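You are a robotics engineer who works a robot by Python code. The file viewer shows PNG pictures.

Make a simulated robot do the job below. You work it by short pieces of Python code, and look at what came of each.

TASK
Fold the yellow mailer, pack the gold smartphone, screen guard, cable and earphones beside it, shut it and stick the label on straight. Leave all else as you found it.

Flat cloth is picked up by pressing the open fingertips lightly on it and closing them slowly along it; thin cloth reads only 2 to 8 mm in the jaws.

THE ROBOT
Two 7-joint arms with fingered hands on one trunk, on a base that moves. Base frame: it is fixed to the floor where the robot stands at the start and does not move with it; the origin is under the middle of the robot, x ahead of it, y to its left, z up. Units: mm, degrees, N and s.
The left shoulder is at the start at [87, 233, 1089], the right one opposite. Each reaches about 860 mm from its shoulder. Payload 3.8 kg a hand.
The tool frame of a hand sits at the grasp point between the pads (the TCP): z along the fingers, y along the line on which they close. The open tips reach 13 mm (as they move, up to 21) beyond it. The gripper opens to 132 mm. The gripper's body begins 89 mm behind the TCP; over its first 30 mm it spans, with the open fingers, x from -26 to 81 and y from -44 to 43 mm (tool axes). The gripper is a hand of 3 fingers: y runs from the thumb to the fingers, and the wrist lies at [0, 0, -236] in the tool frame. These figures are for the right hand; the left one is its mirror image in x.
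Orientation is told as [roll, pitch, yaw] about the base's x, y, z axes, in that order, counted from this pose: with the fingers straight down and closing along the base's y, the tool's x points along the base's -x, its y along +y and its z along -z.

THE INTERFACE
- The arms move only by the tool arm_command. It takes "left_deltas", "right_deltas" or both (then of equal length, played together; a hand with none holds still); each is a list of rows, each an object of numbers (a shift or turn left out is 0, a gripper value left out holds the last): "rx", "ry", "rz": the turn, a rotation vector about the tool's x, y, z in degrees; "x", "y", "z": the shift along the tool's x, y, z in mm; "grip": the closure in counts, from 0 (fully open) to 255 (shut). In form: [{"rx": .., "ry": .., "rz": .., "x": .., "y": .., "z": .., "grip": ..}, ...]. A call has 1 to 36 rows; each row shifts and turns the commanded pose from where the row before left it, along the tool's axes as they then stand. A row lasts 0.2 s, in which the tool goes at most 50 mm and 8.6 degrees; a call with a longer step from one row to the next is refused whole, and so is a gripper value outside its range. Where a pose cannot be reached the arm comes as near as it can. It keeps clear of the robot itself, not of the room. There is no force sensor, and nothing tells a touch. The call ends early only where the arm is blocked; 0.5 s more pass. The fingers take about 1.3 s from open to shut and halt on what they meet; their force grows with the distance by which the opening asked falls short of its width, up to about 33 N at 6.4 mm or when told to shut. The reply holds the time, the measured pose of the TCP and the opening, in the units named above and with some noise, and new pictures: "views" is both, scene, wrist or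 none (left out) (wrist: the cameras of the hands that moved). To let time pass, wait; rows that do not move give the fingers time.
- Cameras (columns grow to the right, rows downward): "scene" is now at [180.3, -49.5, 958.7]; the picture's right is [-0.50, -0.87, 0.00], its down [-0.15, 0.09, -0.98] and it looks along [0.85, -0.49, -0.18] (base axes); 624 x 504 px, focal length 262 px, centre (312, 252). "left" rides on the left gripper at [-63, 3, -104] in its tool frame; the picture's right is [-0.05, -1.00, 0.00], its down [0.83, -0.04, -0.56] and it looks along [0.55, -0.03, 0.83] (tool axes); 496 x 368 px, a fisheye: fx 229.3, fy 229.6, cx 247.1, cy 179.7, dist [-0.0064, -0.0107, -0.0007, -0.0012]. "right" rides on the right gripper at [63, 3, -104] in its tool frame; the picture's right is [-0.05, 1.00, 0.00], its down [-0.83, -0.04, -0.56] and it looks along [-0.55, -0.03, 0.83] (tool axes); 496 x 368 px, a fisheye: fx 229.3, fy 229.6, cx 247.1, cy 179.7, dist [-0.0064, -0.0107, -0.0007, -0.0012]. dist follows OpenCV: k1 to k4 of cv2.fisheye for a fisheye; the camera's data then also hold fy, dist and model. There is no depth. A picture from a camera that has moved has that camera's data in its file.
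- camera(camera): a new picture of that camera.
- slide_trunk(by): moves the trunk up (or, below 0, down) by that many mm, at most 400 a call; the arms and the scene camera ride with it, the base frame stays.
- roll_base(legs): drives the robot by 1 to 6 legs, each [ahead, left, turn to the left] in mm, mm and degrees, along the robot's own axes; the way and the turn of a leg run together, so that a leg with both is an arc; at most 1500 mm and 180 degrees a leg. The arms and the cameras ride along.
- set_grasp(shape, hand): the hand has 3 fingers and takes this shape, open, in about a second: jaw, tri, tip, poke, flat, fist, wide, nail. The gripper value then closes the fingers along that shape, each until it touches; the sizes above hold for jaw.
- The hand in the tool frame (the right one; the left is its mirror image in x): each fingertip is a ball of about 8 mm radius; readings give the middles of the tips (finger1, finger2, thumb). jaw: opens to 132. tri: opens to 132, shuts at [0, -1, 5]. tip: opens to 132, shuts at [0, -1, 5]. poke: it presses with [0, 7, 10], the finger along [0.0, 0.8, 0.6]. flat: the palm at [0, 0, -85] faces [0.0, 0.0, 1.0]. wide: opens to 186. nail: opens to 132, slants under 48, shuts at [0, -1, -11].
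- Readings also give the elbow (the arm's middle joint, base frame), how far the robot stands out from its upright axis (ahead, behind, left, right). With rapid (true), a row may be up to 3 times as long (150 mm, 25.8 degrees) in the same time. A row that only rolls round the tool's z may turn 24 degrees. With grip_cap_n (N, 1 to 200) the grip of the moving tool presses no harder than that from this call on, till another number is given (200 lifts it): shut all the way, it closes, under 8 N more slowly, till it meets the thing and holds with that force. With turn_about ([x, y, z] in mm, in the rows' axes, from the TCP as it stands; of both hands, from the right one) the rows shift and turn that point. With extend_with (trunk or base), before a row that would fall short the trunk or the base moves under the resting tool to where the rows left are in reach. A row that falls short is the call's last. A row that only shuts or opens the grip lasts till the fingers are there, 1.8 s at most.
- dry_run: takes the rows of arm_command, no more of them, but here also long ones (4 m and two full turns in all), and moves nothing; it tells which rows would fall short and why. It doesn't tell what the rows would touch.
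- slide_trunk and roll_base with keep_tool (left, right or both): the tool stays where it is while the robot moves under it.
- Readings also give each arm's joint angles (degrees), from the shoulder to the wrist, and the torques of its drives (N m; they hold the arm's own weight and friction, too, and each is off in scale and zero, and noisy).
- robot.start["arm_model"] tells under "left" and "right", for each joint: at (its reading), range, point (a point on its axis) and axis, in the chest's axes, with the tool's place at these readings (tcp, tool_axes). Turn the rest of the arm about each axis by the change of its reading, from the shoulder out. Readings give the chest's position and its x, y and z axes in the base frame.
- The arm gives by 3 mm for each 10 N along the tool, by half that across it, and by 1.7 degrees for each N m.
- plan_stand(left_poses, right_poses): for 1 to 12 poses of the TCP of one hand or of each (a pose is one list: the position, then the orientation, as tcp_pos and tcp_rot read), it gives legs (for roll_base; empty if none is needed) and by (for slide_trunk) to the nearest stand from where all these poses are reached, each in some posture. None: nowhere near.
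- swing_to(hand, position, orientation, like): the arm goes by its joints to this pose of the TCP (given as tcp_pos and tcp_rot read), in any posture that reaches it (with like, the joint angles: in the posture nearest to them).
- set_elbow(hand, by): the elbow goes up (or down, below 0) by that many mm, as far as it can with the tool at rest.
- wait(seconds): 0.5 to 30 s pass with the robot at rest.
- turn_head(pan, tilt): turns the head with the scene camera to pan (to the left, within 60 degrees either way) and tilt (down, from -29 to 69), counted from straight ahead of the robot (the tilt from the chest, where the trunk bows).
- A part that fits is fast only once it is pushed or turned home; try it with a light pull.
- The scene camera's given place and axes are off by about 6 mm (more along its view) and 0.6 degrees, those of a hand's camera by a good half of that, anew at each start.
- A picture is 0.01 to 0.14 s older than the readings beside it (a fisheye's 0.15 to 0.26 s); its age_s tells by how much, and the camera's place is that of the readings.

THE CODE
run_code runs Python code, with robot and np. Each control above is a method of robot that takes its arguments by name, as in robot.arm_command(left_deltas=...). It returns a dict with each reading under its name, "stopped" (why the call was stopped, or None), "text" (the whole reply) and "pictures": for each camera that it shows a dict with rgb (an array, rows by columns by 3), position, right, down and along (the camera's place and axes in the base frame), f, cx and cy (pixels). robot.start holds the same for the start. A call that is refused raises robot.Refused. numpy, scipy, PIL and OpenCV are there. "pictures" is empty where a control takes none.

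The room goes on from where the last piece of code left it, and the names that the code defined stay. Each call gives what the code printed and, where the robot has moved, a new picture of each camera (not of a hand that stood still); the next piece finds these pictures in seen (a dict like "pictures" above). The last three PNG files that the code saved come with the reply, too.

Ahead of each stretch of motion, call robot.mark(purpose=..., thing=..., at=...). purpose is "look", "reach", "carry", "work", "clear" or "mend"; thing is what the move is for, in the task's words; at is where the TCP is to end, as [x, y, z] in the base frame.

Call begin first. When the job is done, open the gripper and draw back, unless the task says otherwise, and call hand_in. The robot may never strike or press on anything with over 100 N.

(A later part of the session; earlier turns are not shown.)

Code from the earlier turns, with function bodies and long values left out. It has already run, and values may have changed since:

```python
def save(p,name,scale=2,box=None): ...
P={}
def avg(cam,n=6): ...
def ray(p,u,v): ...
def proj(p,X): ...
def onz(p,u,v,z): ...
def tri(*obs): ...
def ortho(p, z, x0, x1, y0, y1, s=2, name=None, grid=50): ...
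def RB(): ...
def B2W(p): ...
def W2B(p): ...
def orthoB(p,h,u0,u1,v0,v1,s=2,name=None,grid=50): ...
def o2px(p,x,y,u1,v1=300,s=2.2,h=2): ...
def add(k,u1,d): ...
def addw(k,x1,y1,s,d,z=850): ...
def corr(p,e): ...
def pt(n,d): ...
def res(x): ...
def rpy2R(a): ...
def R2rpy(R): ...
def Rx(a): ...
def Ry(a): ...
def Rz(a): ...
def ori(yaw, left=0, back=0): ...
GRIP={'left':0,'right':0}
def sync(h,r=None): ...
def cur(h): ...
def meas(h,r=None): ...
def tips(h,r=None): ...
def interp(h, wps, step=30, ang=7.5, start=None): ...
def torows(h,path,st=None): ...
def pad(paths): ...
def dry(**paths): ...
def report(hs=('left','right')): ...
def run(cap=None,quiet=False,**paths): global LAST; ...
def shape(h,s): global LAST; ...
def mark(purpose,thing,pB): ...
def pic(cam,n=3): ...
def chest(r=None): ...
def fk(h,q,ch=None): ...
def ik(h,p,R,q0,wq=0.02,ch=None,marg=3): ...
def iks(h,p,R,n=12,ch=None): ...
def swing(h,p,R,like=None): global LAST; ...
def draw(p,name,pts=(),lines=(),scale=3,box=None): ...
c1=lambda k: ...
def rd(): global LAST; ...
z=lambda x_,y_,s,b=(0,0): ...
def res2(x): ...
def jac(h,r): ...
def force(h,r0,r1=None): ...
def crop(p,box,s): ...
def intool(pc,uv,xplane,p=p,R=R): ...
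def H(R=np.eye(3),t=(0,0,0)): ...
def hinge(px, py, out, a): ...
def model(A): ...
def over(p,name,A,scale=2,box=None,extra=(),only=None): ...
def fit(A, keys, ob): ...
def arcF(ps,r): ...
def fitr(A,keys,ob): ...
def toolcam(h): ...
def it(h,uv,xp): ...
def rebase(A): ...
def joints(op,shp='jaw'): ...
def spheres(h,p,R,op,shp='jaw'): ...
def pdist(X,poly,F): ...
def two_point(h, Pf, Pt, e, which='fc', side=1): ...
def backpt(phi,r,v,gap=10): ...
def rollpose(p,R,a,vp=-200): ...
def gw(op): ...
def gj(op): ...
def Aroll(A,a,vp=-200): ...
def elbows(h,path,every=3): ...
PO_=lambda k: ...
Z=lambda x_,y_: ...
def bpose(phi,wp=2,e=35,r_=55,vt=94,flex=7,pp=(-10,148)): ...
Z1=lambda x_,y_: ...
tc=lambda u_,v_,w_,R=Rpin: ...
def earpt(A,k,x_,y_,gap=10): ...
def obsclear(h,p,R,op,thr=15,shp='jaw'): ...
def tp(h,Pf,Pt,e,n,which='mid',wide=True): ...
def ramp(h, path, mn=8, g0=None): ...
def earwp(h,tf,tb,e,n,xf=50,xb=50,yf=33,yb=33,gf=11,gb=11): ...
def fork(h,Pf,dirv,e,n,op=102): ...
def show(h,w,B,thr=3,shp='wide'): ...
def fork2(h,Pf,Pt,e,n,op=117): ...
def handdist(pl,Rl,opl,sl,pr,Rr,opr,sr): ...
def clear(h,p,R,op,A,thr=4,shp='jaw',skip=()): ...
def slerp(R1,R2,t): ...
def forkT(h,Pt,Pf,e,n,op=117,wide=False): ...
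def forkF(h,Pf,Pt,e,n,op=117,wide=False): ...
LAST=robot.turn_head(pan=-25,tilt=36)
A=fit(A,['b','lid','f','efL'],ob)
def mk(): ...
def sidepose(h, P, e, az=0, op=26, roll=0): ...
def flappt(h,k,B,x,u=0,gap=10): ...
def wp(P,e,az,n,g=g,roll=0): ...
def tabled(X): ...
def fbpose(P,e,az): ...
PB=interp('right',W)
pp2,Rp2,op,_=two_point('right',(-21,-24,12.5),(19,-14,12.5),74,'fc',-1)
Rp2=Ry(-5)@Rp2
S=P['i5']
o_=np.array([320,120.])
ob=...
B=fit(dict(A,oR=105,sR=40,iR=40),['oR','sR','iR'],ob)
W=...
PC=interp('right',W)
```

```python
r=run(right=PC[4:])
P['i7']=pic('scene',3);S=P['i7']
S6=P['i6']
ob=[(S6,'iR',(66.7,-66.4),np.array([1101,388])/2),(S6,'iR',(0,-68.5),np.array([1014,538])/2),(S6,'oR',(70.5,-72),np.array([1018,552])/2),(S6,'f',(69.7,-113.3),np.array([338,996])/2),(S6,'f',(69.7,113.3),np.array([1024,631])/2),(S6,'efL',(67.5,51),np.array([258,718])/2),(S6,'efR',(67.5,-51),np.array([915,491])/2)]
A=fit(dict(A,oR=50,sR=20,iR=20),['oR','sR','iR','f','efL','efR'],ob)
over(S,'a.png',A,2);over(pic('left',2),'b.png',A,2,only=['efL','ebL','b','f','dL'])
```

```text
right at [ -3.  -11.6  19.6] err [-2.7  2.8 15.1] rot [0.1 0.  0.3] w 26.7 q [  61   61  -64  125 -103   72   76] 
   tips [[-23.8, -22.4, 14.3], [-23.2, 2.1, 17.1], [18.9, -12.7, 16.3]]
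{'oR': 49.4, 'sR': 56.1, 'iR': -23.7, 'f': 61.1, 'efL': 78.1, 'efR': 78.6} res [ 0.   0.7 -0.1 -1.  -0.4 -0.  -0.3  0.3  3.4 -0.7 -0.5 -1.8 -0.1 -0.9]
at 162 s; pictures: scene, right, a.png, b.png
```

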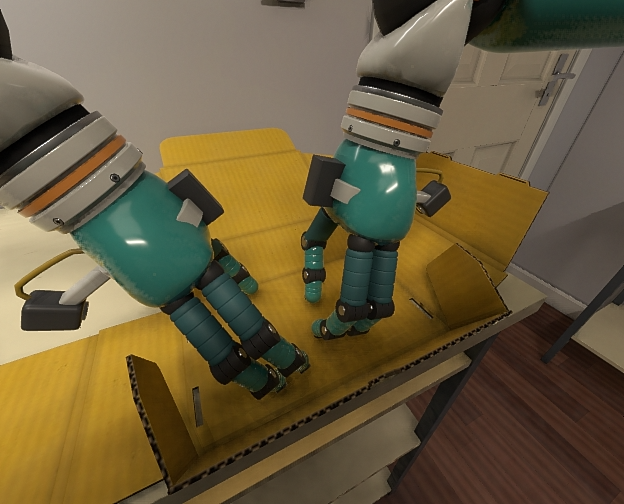

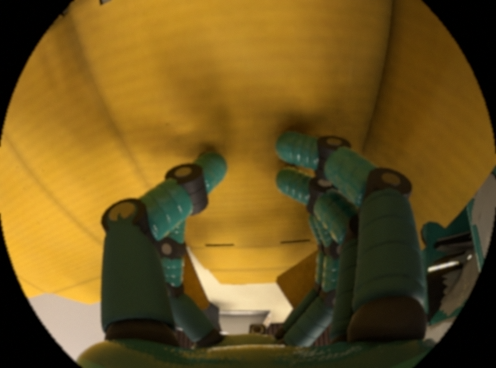

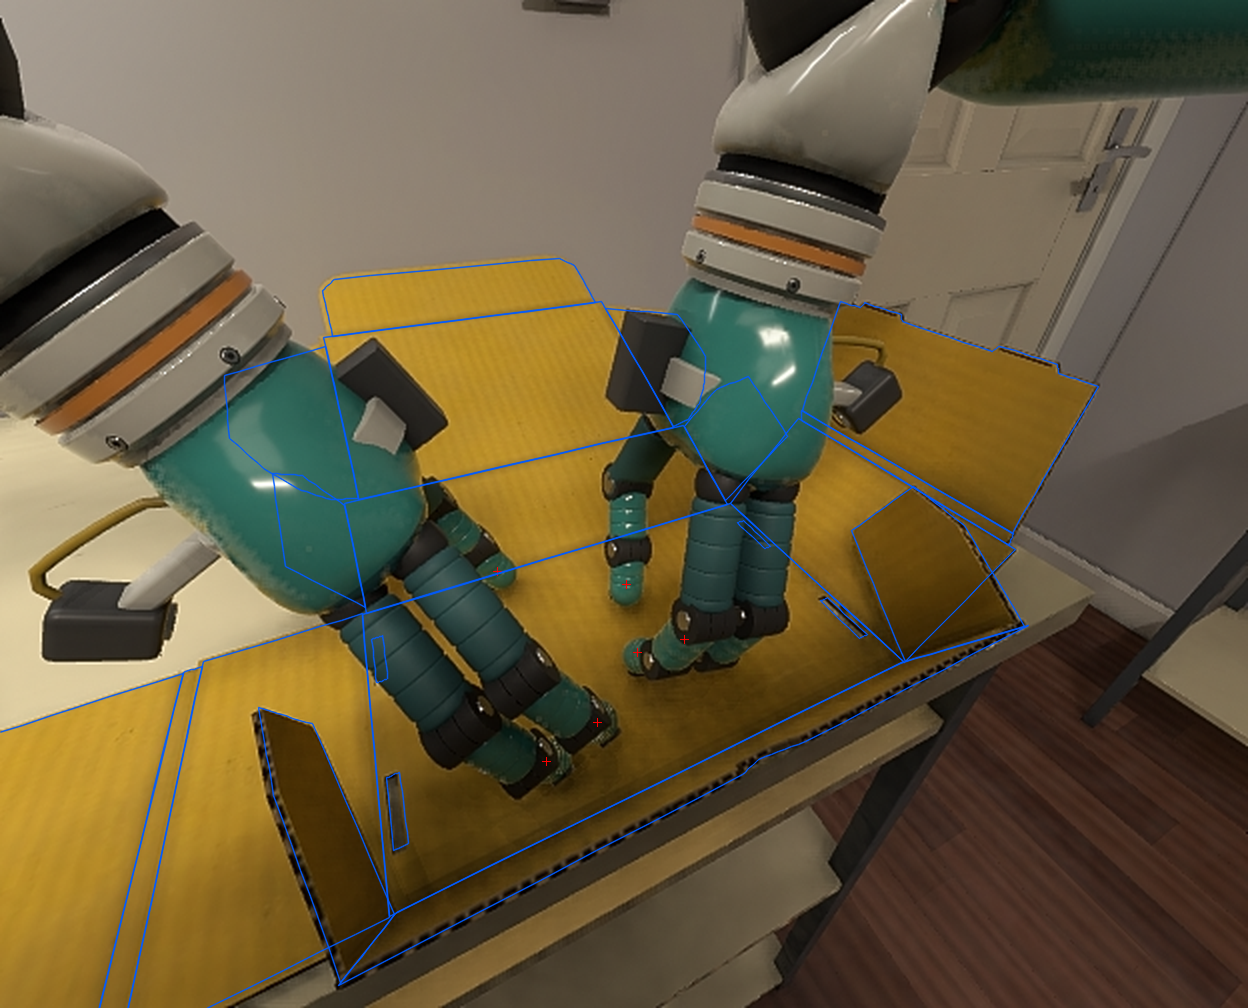

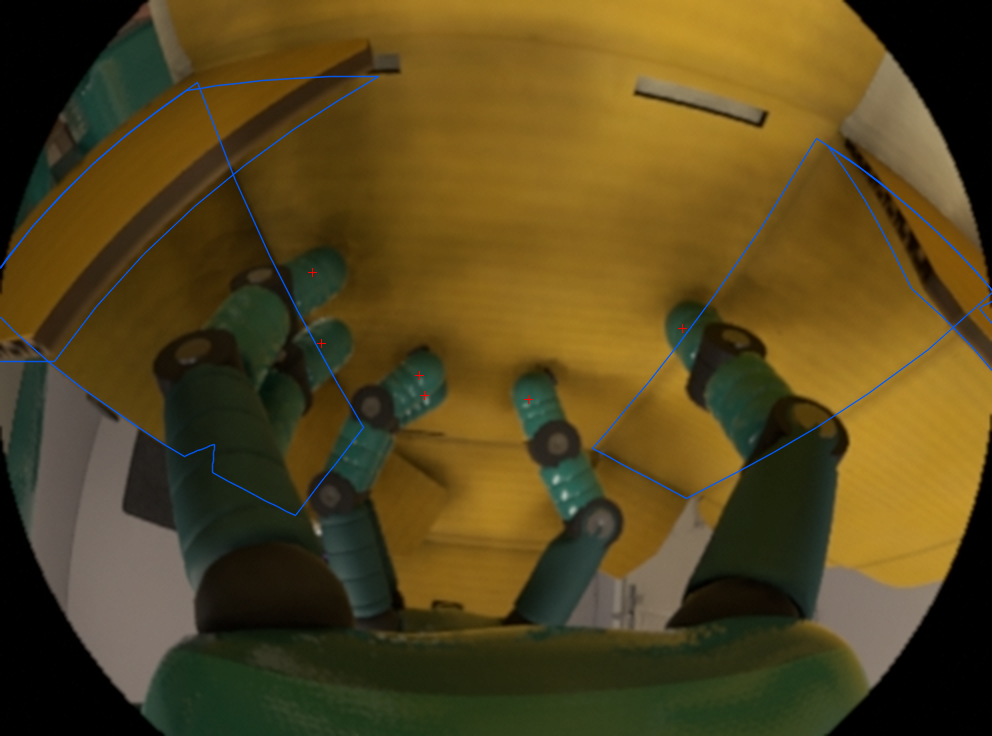

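```python
A.update(sR=22,iR=11,ebL=77,ebR=77)
OPH=114
def holdT(Pt,Pf,e,n,op=OPH):
    Pt=np.array(Pt,float);d=np.array(Pf,float)-Pt;d/=np.linalg.norm(d)
    return tp('left',Pt+d*np.hypot(op+16,12),Pt,e,n,'fc')
def holdF(Pf,Pt,e,n,op=OPH):
    Pf=np.array(Pf,float);d=np.array(Pt,float)-Pf;d/=np.linalg.norm(d)
    return tp('left',Pf,Pf+d*np.hypot(op+16,12),e,n,'fc')
pl,Rl=cur('left');g=gw(OPH)
seq=[]
seq.append((holdF((-124,102,40),(-8,152,55),30,3),dict(A)))
seq.append((holdF((-82,100,40),(36,154,52),30,3),dict(A,f=90)))
seq.append((holdF((-92,118,92),(25,155,65),30,2),dict(A,f=77)))
seq.append((holdT((110,145,28),(0,125,98),30,3),dict(A,f=77)))
seq.append((holdT((128,132,15),(20,112,92),30,1),dict(A,f=77)))
seq.append((holdT((128,102,15),(22,92,92),29,2),dict(A,f=77)))
for b,wf,e in[(42,96,25),(58,97,20),(74,96,16),(90,93,12)]:
    Pt=backpt(b,54,98,11.5);dw=wf-Pt[2];seq.append((holdT(Pt,(Pt[0]-np.sqrt(130.6**2-dw**2),100,wf),e,2),dict(A,f=77,b=b)))
Pt=backpt(91,50,98,11.5);seq.append((holdT(Pt,(-47,102,73),12,2),dict(A,f=91,b=91)))
W0=[(pl+[0,5,50],Rl,None,2),(np.array([-35,105,115.]),slerp(Rl,seq[0][0][1],.5),g,3),(np.array([-70,135,100.]),seq[0][0][1],g,2)]
for w,B in seq: print(B['f']//1,B['b']//1,end=' ');show('left',w,B,5,'wide');print('     ',handdist(w[0],w[1],OPH,'wide',*meas('right'),26,'jaw'),clear('right',*meas('right'),26,B,15,'jaw',skip=('base','table')))
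PL=interp('left',W0+[s[0] for s in seq]);print(len(PL))
for w in PL[:11]: print(w[0].round(),clear('left',w[0],w[1],186*(1-w[2]/255),A,5,'wide'))
dry(left=PL);elbows('left',PL,4)
```

```text
61.0 26.0 TCP [-65. 129.  55.] fc [-124.  102.   40.] fb [-120.   91.   61.] th [ -5. 153.  55.] op 114 {'fbtip:f': 5} {}
      (104, 'fbtip', 'fbL2') {}
90 26.0 TCP [-24. 128.  54.] fc [-82. 100.  40.] fb [-77.  89.  61.] th [ 36. 154.  52.] op 114 {'fctip:f': 1, 'fcL0:f': 3, 'fbtip:f': -5, 'fbL0:f': -2, 'fbL1:f': 3} {}
      (83, 'fbtip', 'fbL1') {'fcL1:f': 13, 'fcL2:f': 9, 'fbL1:f': 14, 'fbL2:f': 10}
77 26.0 TCP [-29. 139.  85.] fc [-92. 118.  92.] fb [-82. 108. 112.] th [ 30. 156.  64.] op 114 {} {}
      (112, 'fbtip', 'fbL2') {}
77 26.0 TCP [ 60. 136.  69.] fc [  1. 125.  97.] fb [ 15. 113. 113.] th [110. 145.  28.] op 114 {} {}
      (103, 'fbtip', 'block') {}
77 26.0 TCP [ 80. 123.  59.] fc [ 23. 113.  90.] fb [ 38. 100. 104.] th [128. 132.  15.] op 114 {} {}
      (98, 'fbtip', 'block') {}
77 26.0 TCP [80. 98. 59.] fc [23. 92. 92.] fb [ 37.  79. 106.] th [128. 102.  15.] op 114 {'thtip:b': 3, 'thL0:b': -2, 'thL1:b': -1, 'thL0:lid': 3, 'thL0:ebL': -1, 'thL1:ebL': -1, 'thL0:dL': 2, 'thL1:dL': -3, 'thL2:dL': 3} {}
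      (79, 'fbtip', 'block') {}
77 42 TCP [ 68. 100.  69.] fc [  7. 100.  96.] fb [ 19.  88. 113.] th [119.  98.  30.] op 114 {'thtip:b': 2, 'thL0:b': -1, 'thL1:b': -1, 'thL0:lid': 3, 'thL1:lid': 4, 'thL0:ebL': 1, 'thL1:ebL': -1, 'thL0:dL': 4, 'thL1:dL': -2, 'thL2:dL': -1} {}
      (80, 'fbtip', 'block') {}
77 58 TCP [ 54. 101.  76.] fc [ -9. 100.  97.] fb [  3.  91. 116.] th [110.  98.  42.] op 114 {'thtip:b': 2, 'thL0:b': 1, 'thL1:b': 1, 'thL0:ebL': 2, 'thL1:ebL': 2, 'thL1:dL': 3, 'thL2:dL': 5} {}
      (79, 'fbtip', 'block') {}
77 74 TCP [ 39. 102.  80.] fc [-25. 100.  96.] fb [-15.  93. 117.] th [98. 98. 51.] op 114 {'thtip:b': 2, 'thL0:b': 2, 'thL1:b': 3, 'thL0:ebL': 3, 'thL1:ebL': 3} {}
      (81, 'fbtip', 'block') {}
77 90 TCP [ 23. 103.  81.] fc [-42. 100.  93.] fb [-34.  95. 115.] th [83. 98. 56.] op 114 {'thtip:b': 2, 'thL0:b': 2, 'thL1:b': 4, 'thL0:ebL': 3, 'thL1:ebL': 4} {}
      (87, 'fbtip', 'block') {}
91 91 TCP [ 19. 104.  69.] fc [-47. 102.  73.] fb [-41.  97.  96.] th [82. 98. 52.] op 114 {'thtip:b': 2, 'thL0:b': 2, 'thL1:b': 4, 'fcL0:efL': -1, 'fcL1:efL': 0, 'thL0:ebL': 3, 'thL1:ebL': 4} {}
      (92, 'fctip', 'fbL1') {'fcL1:f': 12, 'fcL2:f': 8, 'fbL1:f': 13, 'fbL2:f': 9}
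33
[ 3. 49. 34.] {}
[ 3. 52. 59.] {}
[-9. 69. 78.] {}
[-22.  87.  96.] {}
[-35. 105. 115.] {}
[-47. 115. 110.] {}
[-58. 125. 105.] {}
[-70. 135. 100.] {}
[-68. 133.  85.] {}
[-67. 131.  70.] {}
[-65. 129.  55.] {'fbtip:f': 5}
left hand would fall short: row 6, 7, 8 (row 6: joint 4 at its end (1 is at the shoulder); short by 5.0 mm and 2.0 degrees; another posture of the arm reaches the last pose; with extend_with the robot looks for a place from which the rows are in reach)
left fingertips at the last pose, as now bent (base frame): [[524.0, -324.0, 920.0], [529.0, -328.0, 943.0], [632.0, -312.0, 904.0]]
0 [ 89  40 -90 111 -96  45  92] 0.0 elbow [-12. 444. 334.] wrist [ 11. 160. 243.]
4 [  79   61  -79  140 -123   42  120] 0.0 elbow [-72. 558. 333.] wrist [-77. 263. 286.]
8 [  -5  -19    0  141 -137  104   34] 25.0 elbow [-376.  252.   27.] wrist [-131.  326.  182.]
12 [  -7  -20   -4  139 -145   98   33] 0.0 elbow [-388.  247.   31.] wrist [-132.  310.  172.]
16 [  11  -11    6  133 -127  112   59] 0.0 elbow [-295.  297.   16.] wrist [-66. 340. 203.]
20 [  37    2    7   88 -114  111   67] 0.0 elbow [-149.  344.   67.] wrist [128. 322. 177.]
24 [  38    0    6   86 -110  110   59] 0.0 elbow [-150.  332.   67.] wrist [130. 305. 169.]
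28 [  26   -5    9  100 -108  105   51] 0.0 elbow [-211.  322.   35.] wrist [ 67. 327. 145.]
32 [  19   -6    8  104 -106  102   37] 0.0 elbow [-248.  318.   23.] wrist [ 34. 334. 118.]
at 162 s; pictures: scene
```

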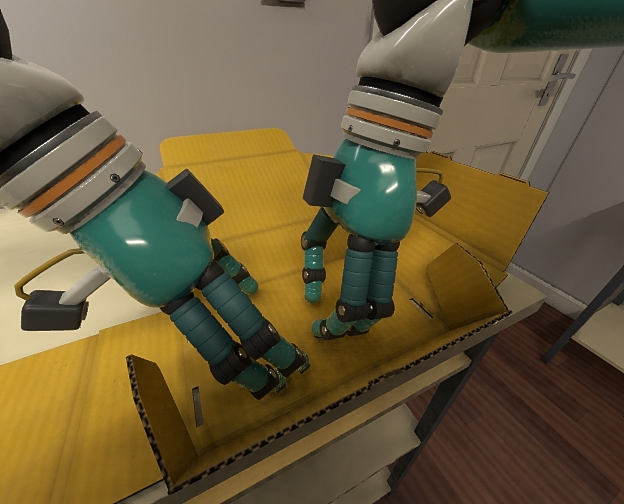

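```python
g0=GRIP['left']
def wg(w,g): return (w[0],w[1],g,w[3])
seq[0]=(wg(holdF((-124,104,40),(-18,108,52),30,2,92),g0),dict(A))
seq[1]=(wg(holdF((-86,102,40),(22,108,52),30,3,92),g0),dict(A,f=90))
seq[2]=(wg(holdF((-92,132,85),(14,138,62),30,2,92),g0),dict(A,f=77))
W0=[(pl+[0,8,55],Rl,None,2),(np.array([-25,110,108.]),slerp(Rl,seq[0][0][1],.6),None,3),(np.array([-68,135,85.]),seq[0][0][1],None,2)]
for w,B in seq[:4]: print(B['f']//1,B['b']//1,end=' ');show('left',w,B,5,'wide')
PL=interp('left',W0+[s[0] for s in seq]);print(len(PL))
for w in PL[:18]: print(w[0].round(),clear('left',w[0],w[1],186*(1-w[2]/255),A,5,'wide'))
dry(left=PL);elbows('left',PL,4)
```

```text
61.0 26.0 TCP [-70. 107.  54.] fc [-124.  104.   40.] fb [-124.   92.   61.] th [-16. 108.  52.] op 92 {'thL0:efL': 5, 'thL1:efL': 5} {}
90 26.0 TCP [-32. 106.  54.] fc [-86. 102.  40.] fb [-85.  90.  61.] th [ 22. 108.  52.] op 92 {'fctip:f': 5, 'fbtip:f': 4} {}
77 26.0 TCP [-37. 136.  81.] fc [-92. 132.  85.] fb [-85. 120. 105.] th [ 14. 138.  62.] op 92 {} {}
77 26.0 TCP [ 60. 136.  69.] fc [  1. 125.  97.] fb [ 15. 113. 113.] th [110. 145.  28.] op 114 {} {}
31
[ 3. 51. 37.] {}
[ 3. 55. 64.] {}
[-6. 73. 79.] {}
[-16.  92.  93.] {}
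[-25. 110. 108.] {}
[-46. 122.  96.] {}
[-68. 135.  85.] {}
[-69. 121.  69.] {}
[-70. 107.  54.] {'thL0:efL': 5, 'thL1:efL': 5}
[-58. 107.  54.] {'fbtip:f': -4, 'fbL0:f': -2, 'fbL1:f': 4}
[-45. 107.  54.] {'fctip:f': -4, 'fcL0:f': -4, 'fcL1:f': -2, 'fbtip:f': -3, 'fbL0:f': -5, 'fbL1:f': -2, 'fctip:efL': 4, 'fcL0:efL': -4, 'fcL1:efL': -2, 'fbL0:efL': 3, 'fbL1:efL': 1}
[-32. 106.  54.] {'fctip:f': -3, 'fcL0:f': -5, 'fcL1:f': -4, 'fbL1:f': 4, 'fctip:efL': 4, 'fcL0:efL': -9, 'fcL1:efL': -7, 'fbL1:efL': -3}
[-34. 116.  63.] {'fctip:f': 2, 'fcL0:f': 2, 'fctip:efL': -5, 'fcL0:efL': -8, 'fcL1:efL': 2, 'fbL0:efL': 5}
[-35. 126.  72.] {'fctip:efL': -4, 'fcL0:efL': 2}
[-37. 136.  81.] {}
[ -5. 136.  77.] {}
[ 28. 136.  73.] {}
[ 60. 136.  69.] {}
every row is in reach
left fingertips at the last pose, as now bent (base frame): [[524.0, -324.0, 920.0], [529.0, -328.0, 943.0], [632.0, -312.0, 904.0]]
0 [ 89  40 -90 112 -96  45  92] 0.0 elbow [-12. 445. 336.] wrist [ 11. 161. 245.]
4 [  81   64  -84  132 -100   29   90] 0.0 elbow [-80. 568. 346.] wrist [-35. 283. 269.]
8 [  53   63  -77  135 -128   20   95] 0.0 elbow [-136.  599.  240.] wrist [-91. 311. 172.]
12 [ 65  65 -84 129 -96  13  75] 0.0 elbow [-112.  593.  286.] wrist [-46. 320. 182.]
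16 [ 60  60 -67 108 -53  40  57] 0.0 elbow [-107.  579.  257.] wrist [ 58. 338. 192.]
20 [ 65  45 -68  84 -46  56  55] 0.0 elbow [-58. 505. 236.] wrist [145. 294. 174.]
24 [ 54  49 -60  95 -45  47  41] 0.0 elbow [-98. 542. 205.] wrist [ 96. 319. 157.]
28 [ 42  51 -53 105 -46  39  30] 0.0 elbow [-144.  564.  170.] wrist [ 41. 333. 130.]
30 [ 40  50 -52 105 -48  39  22] 0.0 elbow [-154.  563.  159.] wrist [ 34. 334. 118.]
at 162 s; pictures: scene
```

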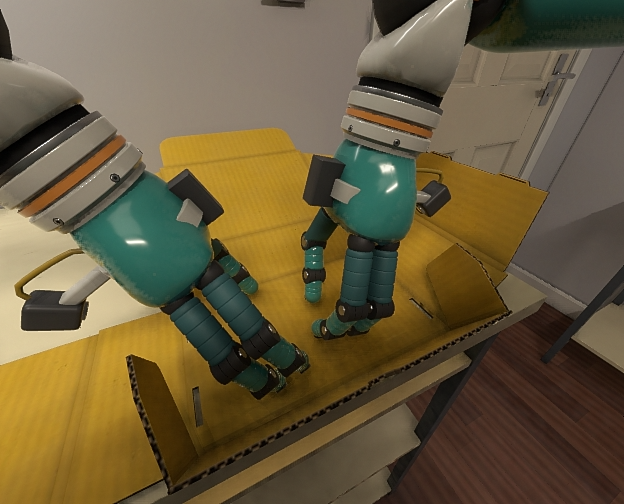

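```python
w=seq[1][0];seq[1]=((w[0]+[5,0,0],w[1],w[2],w[3]),seq[1][1])
w=seq[2][0];W1=[seq[0][0],seq[1][0],(seq[1][0][0]+[-12,10,6],seq[1][0][1],None,1),(w[0]+[0,4,3],w[1],None,2),seq[3][0]]
PL=interp('left',W0+W1)
mark('work','front wall of the yellow mailer',seq[1][0][0])
r=run(left=PL[:12],quiet=True);P['j1']=pic('scene',1)
mark('reach','back wall of the yellow mailer',PL[-1][0])
r=run(left=PL[12:]);report(['right'])
P['j2']=pic('scene',2);P['j2l']=pic('left',2)
over(P['j1'],'a.png',dict(A,f=90),2);over(P['j2'],'b.png',dict(A,f=77),2);over(P['j2l'],'c.png',dict(A,f=77),2,only=['efL','ebL','b','f','dL','base'])
```

```text
left at [ 61.4 137.1  69. ] err [1.5 0.7 0.1] rot [ 0.1 -0.1 -0.1] w 113.5 q [ 113   41 -146   97 -130  -48  163] 
   tips [[2.0, 126.0, 96.4], [17.3, 113.5, 111.2], [112.2, 146.7, 28.0]]
right at [ -0.4 -11.5  21.3] err [-0.   3.  16.8] rot [-0.2  0.7  0.5] w 25.3 q [  61   61  -63  124 -102   73   76] 
   tips [[-20.8, -21.1, 14.6], [-20.6, 2.1, 18.9], [21.5, -12.5, 17.8]]
at 168 s; pictures: scene, left, a.png, b.png, c.png
```

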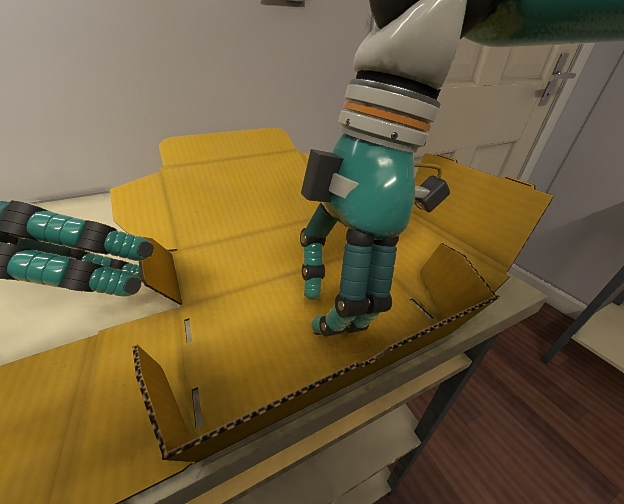

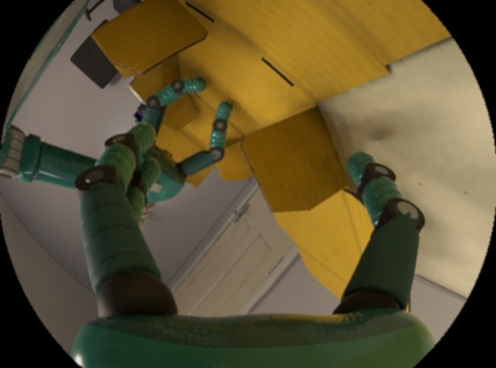

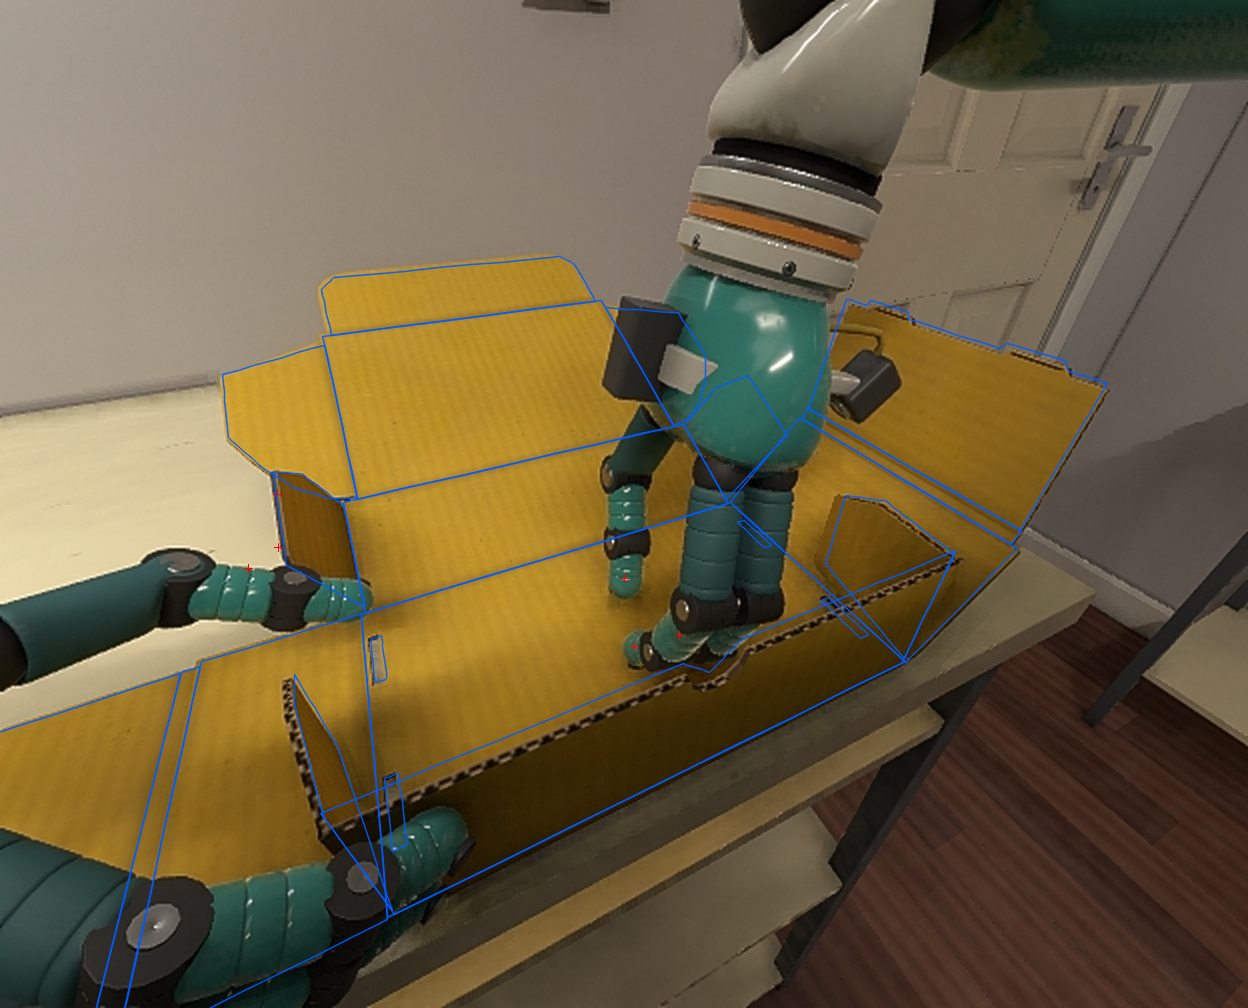

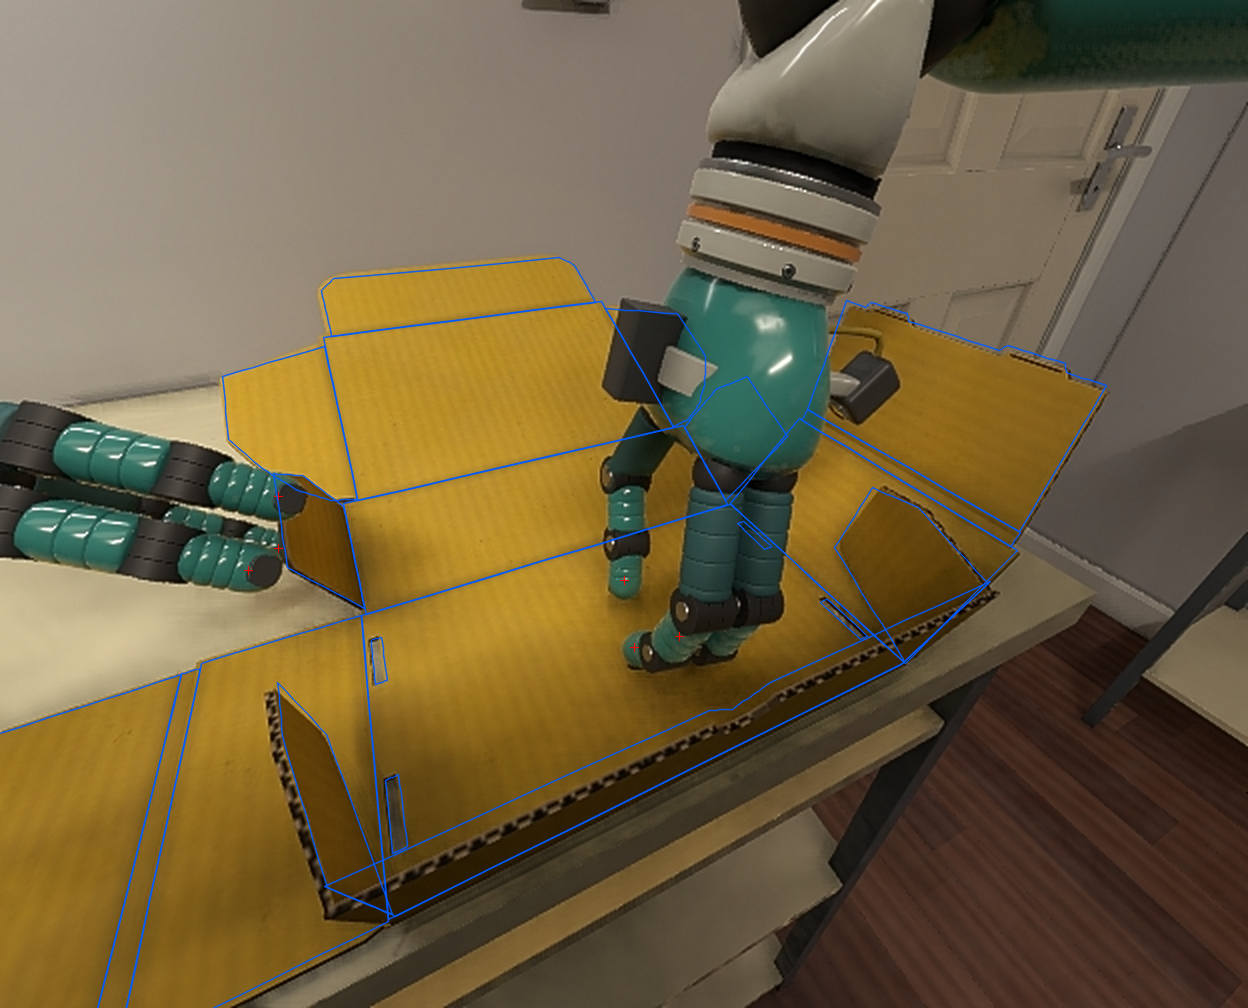

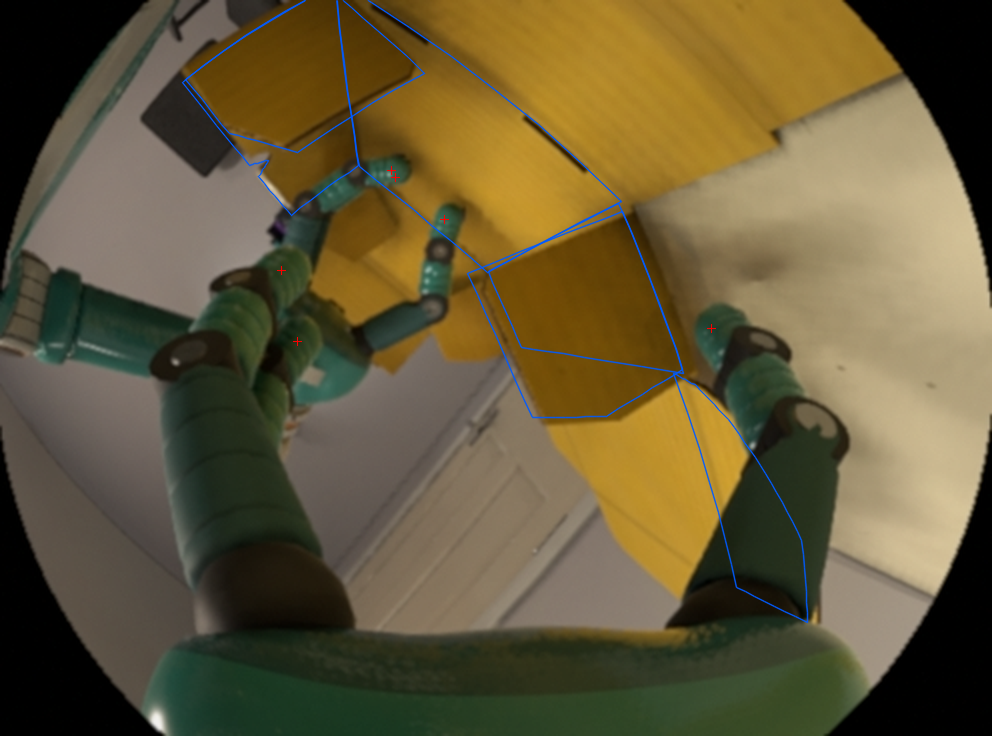

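```python
A.update(f=74)
OPH=120
def holdT(Pt,Pf,e,n,op=None):
    op=op or OPH;Pt=np.array(Pt,float);d=np.array(Pf,float)-Pt;d/=np.linalg.norm(d)
    return tp('left',Pt+d*np.hypot(op+16,12),Pt,e,n,'fc')
L_=np.hypot(OPH+16,12)
seq2=[(holdT((128,132,16),(16,112,92),30,2),dict(A)),(holdT((128,102,16),(18,92,92),28,2),dict(A))]
for b,wf,e in[(42,96,25),(58,97,20),(74,96,16),(90,93,12)]:
    Pt=backpt(b,53,98,11);dw=wf-Pt[2];seq2.append((holdT(Pt,(Pt[0]-np.sqrt(L_**2-dw**2),100,wf),e,2),dict(A,b=b)))
seq2.append((holdT((81,96,52),(-53,103,80),12,2),dict(A,b=91,f=75)))
seq2.append((holdT((82,72,48),(-47,108,71),12,2),dict(A,b=91,f=87)))
for w,B in seq2: print(B['f']//1,B['b']//1,end=' ');show('left',w,B,4,'wide');print('     ',handdist(w[0],w[1],OPH,'wide',*meas('right'),26,'jaw'))
PL=interp('left',[s[0] for s in seq2]);dry(left=PL);elbows('left',PL,3)
print(W2B(LAST['left_elbow']))
```

```text
74 26.0 TCP [ 77. 123.  60.] fc [ 16. 112.  92.] fb [ 31. 100. 107.] th [128. 132.  16.] op 120 {} {}
      (94, 'fbtip', 'block')
74 26.0 TCP [77. 98. 61.] fc [16. 92. 93.] fb [ 30.  79. 108.] th [128. 102.  16.] op 120 {'thtip:b': 2, 'thL0:b': -3, 'thL1:b': -2, 'thL0:lid': 3, 'thL0:ebL': -3, 'thL1:ebL': -3, 'thL0:dL': 1, 'thL1:dL': -3} {}
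      (74, 'fbtip', 'block')
74 42 TCP [ 63. 100.  69.] fc [ -1. 100.  96.] fb [ 11.  88. 113.] th [118.  98.  29.] op 120 {'thtip:b': 1, 'thL0:b': -2, 'thL1:b': -3, 'thL0:lid': 3, 'thL1:lid': 4, 'thL0:ebL': -1, 'thL1:ebL': -3, 'thL0:dL': 4, 'thL1:dL': -2, 'thL2:dL': 2} {}
      (77, 'fbtip', 'block')
74 58 TCP [ 50. 101.  76.] fc [-16. 100.  97.] fb [ -5.  91. 116.] th [109.  98.  41.] op 120 {'thtip:b': 1, 'thL0:b': -1, 'thL1:b': 0, 'thL0:ebL': 1, 'thL1:ebL': 0, 'thL1:dL': 2} {}
      (79, 'fbtip', 'block')
74 74 TCP [ 35. 102.  80.] fc [-32. 100.  96.] fb [-22.  93. 117.] th [97. 98. 50.] op 120 {'thtip:b': 1, 'thL0:b': 0, 'thL1:b': 1, 'thL0:ebL': 2, 'thL1:ebL': 2} {}
      (83, 'fbtip', 'block')
74 90 TCP [ 19. 103.  80.] fc [-49. 100.  93.] fb [-40.  95. 115.] th [83. 98. 55.] op 120 {'thtip:b': 1, 'thL0:b': 1, 'thL1:b': 2, 'thL0:ebL': 2, 'thL1:ebL': 3} {}
      (90, 'fbtip', 'block')
75 91 TCP [ 16. 103.  73.] fc [-53. 103.  80.] fb [-46.  98. 102.] th [81. 96. 52.] op 120 {'thtip:b': 0, 'thL0:b': 1, 'thL1:b': 1, 'fcL0:efL': -1, 'fcL1:efL': -2, 'thL0:ebL': 2, 'thL1:ebL': 2} {}
      (94, 'fbtip', 'fbL2')
87 91 TCP [20. 93. 66.] fc [-48. 108.  71.] fb [-43. 102.  94.] th [82. 72. 48.] op 120 {'thtip:b': 1, 'thL0:b': 3, 'fctip:efL': 3, 'fcL0:efL': -5, 'fcL1:efL': -1} {}
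      (83, 'thtip', 'thL1')
every row is in reach
left fingertips at the last pose, as now bent (base frame): [[513.0, -320.0, 920.0], [520.0, -326.0, 942.0], [642.0, -337.0, 898.0]]
0 [ 111   40 -144   94 -132  -48  167] 0.0 elbow [-18. 425. 436.] wrist [110. 330. 183.]
3 [ 110   33 -144   86 -131  -54  169] 1.2 elbow [ -8. 390. 418.] wrist [134. 299. 171.]
6 [ 107   39 -140   93 -130  -51  154] 0.0 elbow [-13. 425. 414.] wrist [106. 313. 163.]
9 [ 101   46 -133  102 -125  -46  136] 0.0 elbow [-24. 470. 393.] wrist [ 62. 328. 145.]
12 [  96   49 -130  105 -124  -45  124] 0.0 elbow [-30. 490. 371.] wrist [ 38. 333. 126.]
15 [  98   40 -133   91 -135  -58  132] 0.0 elbow [-12. 443. 365.] wrist [ 90. 313. 115.]
[-16.9 427.2 444.4]
at 168 s; pictures: scene
```

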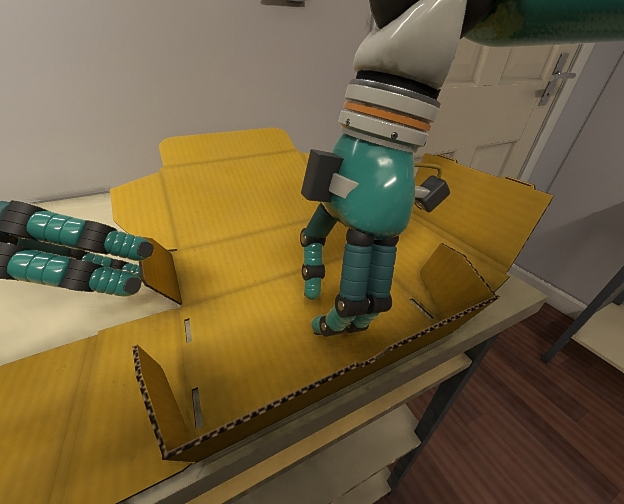

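```python
mark('work','back wall of the yellow mailer',PL[11][0])
r=run(left=[(w[0]-[1,.5,0],w[1],w[2]) for w in PL[:12]]);report(['right'])
P['j3']=pic('scene',2);P['j3l']=pic('left',2)
over(P['j3'],'b.png',dict(A,b=88),2);over(P['j3l'],'c.png',dict(A,b=88),2,only=['efL','ebL','b','f','dL','base'])
```

```text
left at [ 19.7 102.9  80.7] err [1.3 0.8 0.2] rot [ 0.  -0.2  0.3] w 121.1 q [  94   52 -125  106 -127  -42  129] 
   tips [[-48.4, 98.6, 92.4], [-39.6, 94.6, 115.0], [84.1, 100.2, 55.5]]
right at [ -1.5 -12.4  21.7] err [-1.2  2.  17.2] rot [-0.2  0.8  0.5] w 25.7 q [  62   61  -63  124 -102   73   76] 
   tips [[-22.0, -22.1, 15.0], [-21.7, 1.2, 19.4], [20.3, -13.4, 18.1]]
at 171 s; pictures: scene, left, b.png, c.png
```

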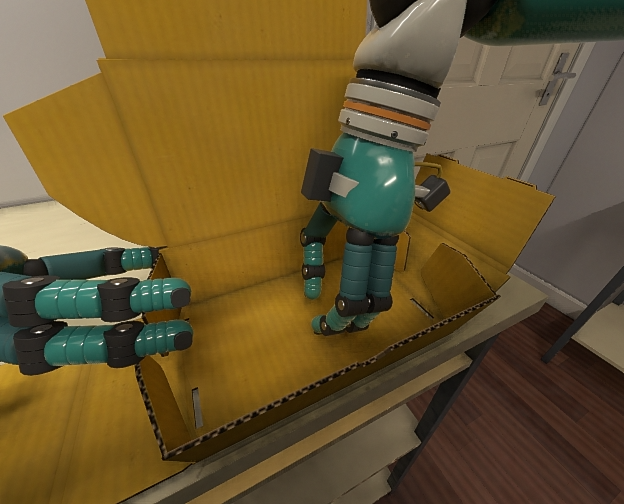

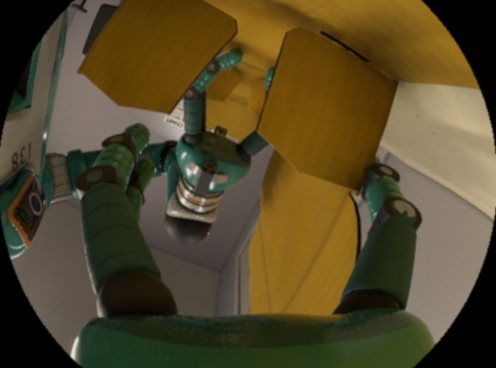

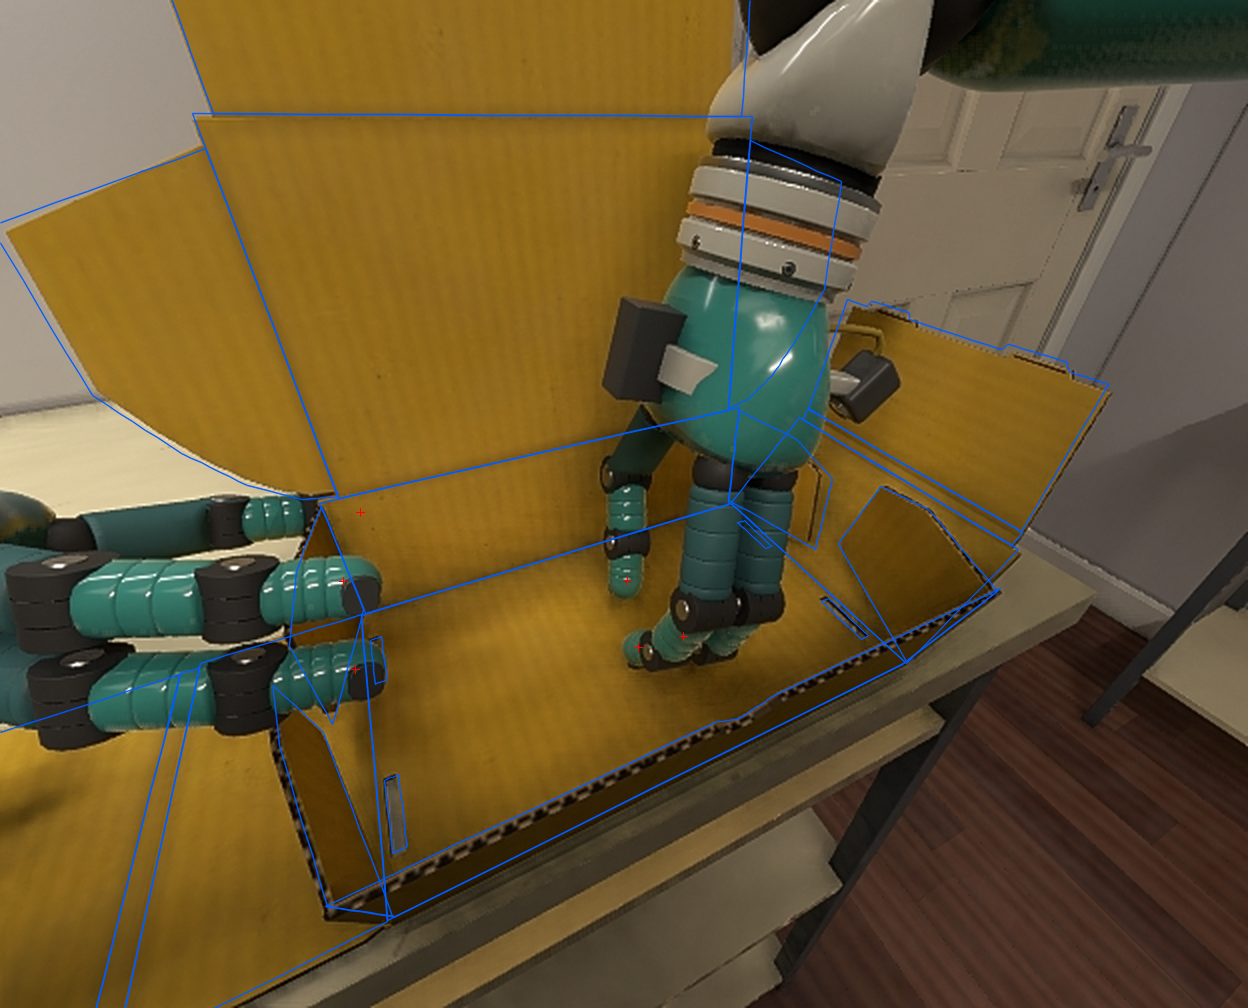

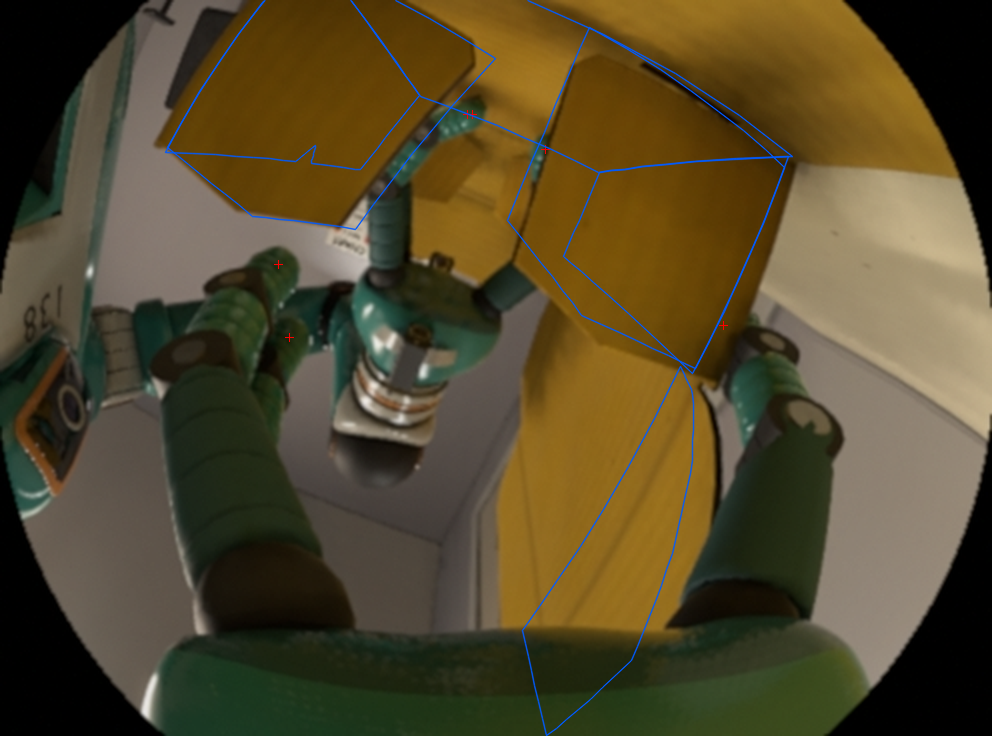

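```python
W=[holdT((79.5,92,52),(-55,98,80),12,2),holdT((79.5,70,45),(-48,101,68),12,3)]
for w in W: show('left',w,dict(A,b=91,f=87),4,'wide')
mark('work','front and back walls of the yellow mailer, to hold them upright',W[-1][0])
r0=LAST
r=run(left=interp('left',W));report(['right']);print(force('left',r0,r).round(1))
P['j4']=pic('scene',2);P['j4l']=pic('left',2)
over(P['j4'],'b.png',dict(A,b=90,f=87),2);over(P['j4l'],'c.png',dict(A,b=90,f=87),2,only=['efL','ebL','b','f','dL','base'])
```

```text
TCP [15. 99. 73.] fc [-54.  98.  80.] fb [-48.  93. 102.] th [80. 92. 52.] op 120 {'thtip:b': -1, 'thL0:b': -1, 'thL1:b': -1, 'fcL1:efL': 4, 'thL0:ebL': 3, 'thL1:ebL': 0} {}
TCP [17. 89. 63.] fc [-51. 102.  69.] fb [-47.  95.  91.] th [80. 70. 45.] op 120 {'thtip:b': -1, 'thL0:b': 0, 'thL1:b': 2, 'fcL0:efL': -5, 'fcL1:efL': -7, 'thL1:ebL': 3} {}
left at [18.9 91.  66. ] err [2.2 2.  2.5] rot [-0.2  0.3  0.3] w 120.3 q [  95   43 -128   94 -137  -53  133] 
   tips [[-49.6, 103.2, 71.4], [-43.8, 97.0, 94.3], [83.3, 73.9, 47.4]]
right at [ -1.4 -12.4  21.5] err [-1.1  2.1 17. ] rot [-0.2  0.7  0.5] w 25.9 q [  62   61  -63  124 -102   73   76] 
   tips [[-24.2, -22.0, 13.9], [-21.6, 1.3, 19.1], [20.5, -13.3, 18.0]]
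[1.5 3.  8.1]
at 172 s; pictures: scene, left, b.png, c.png
```

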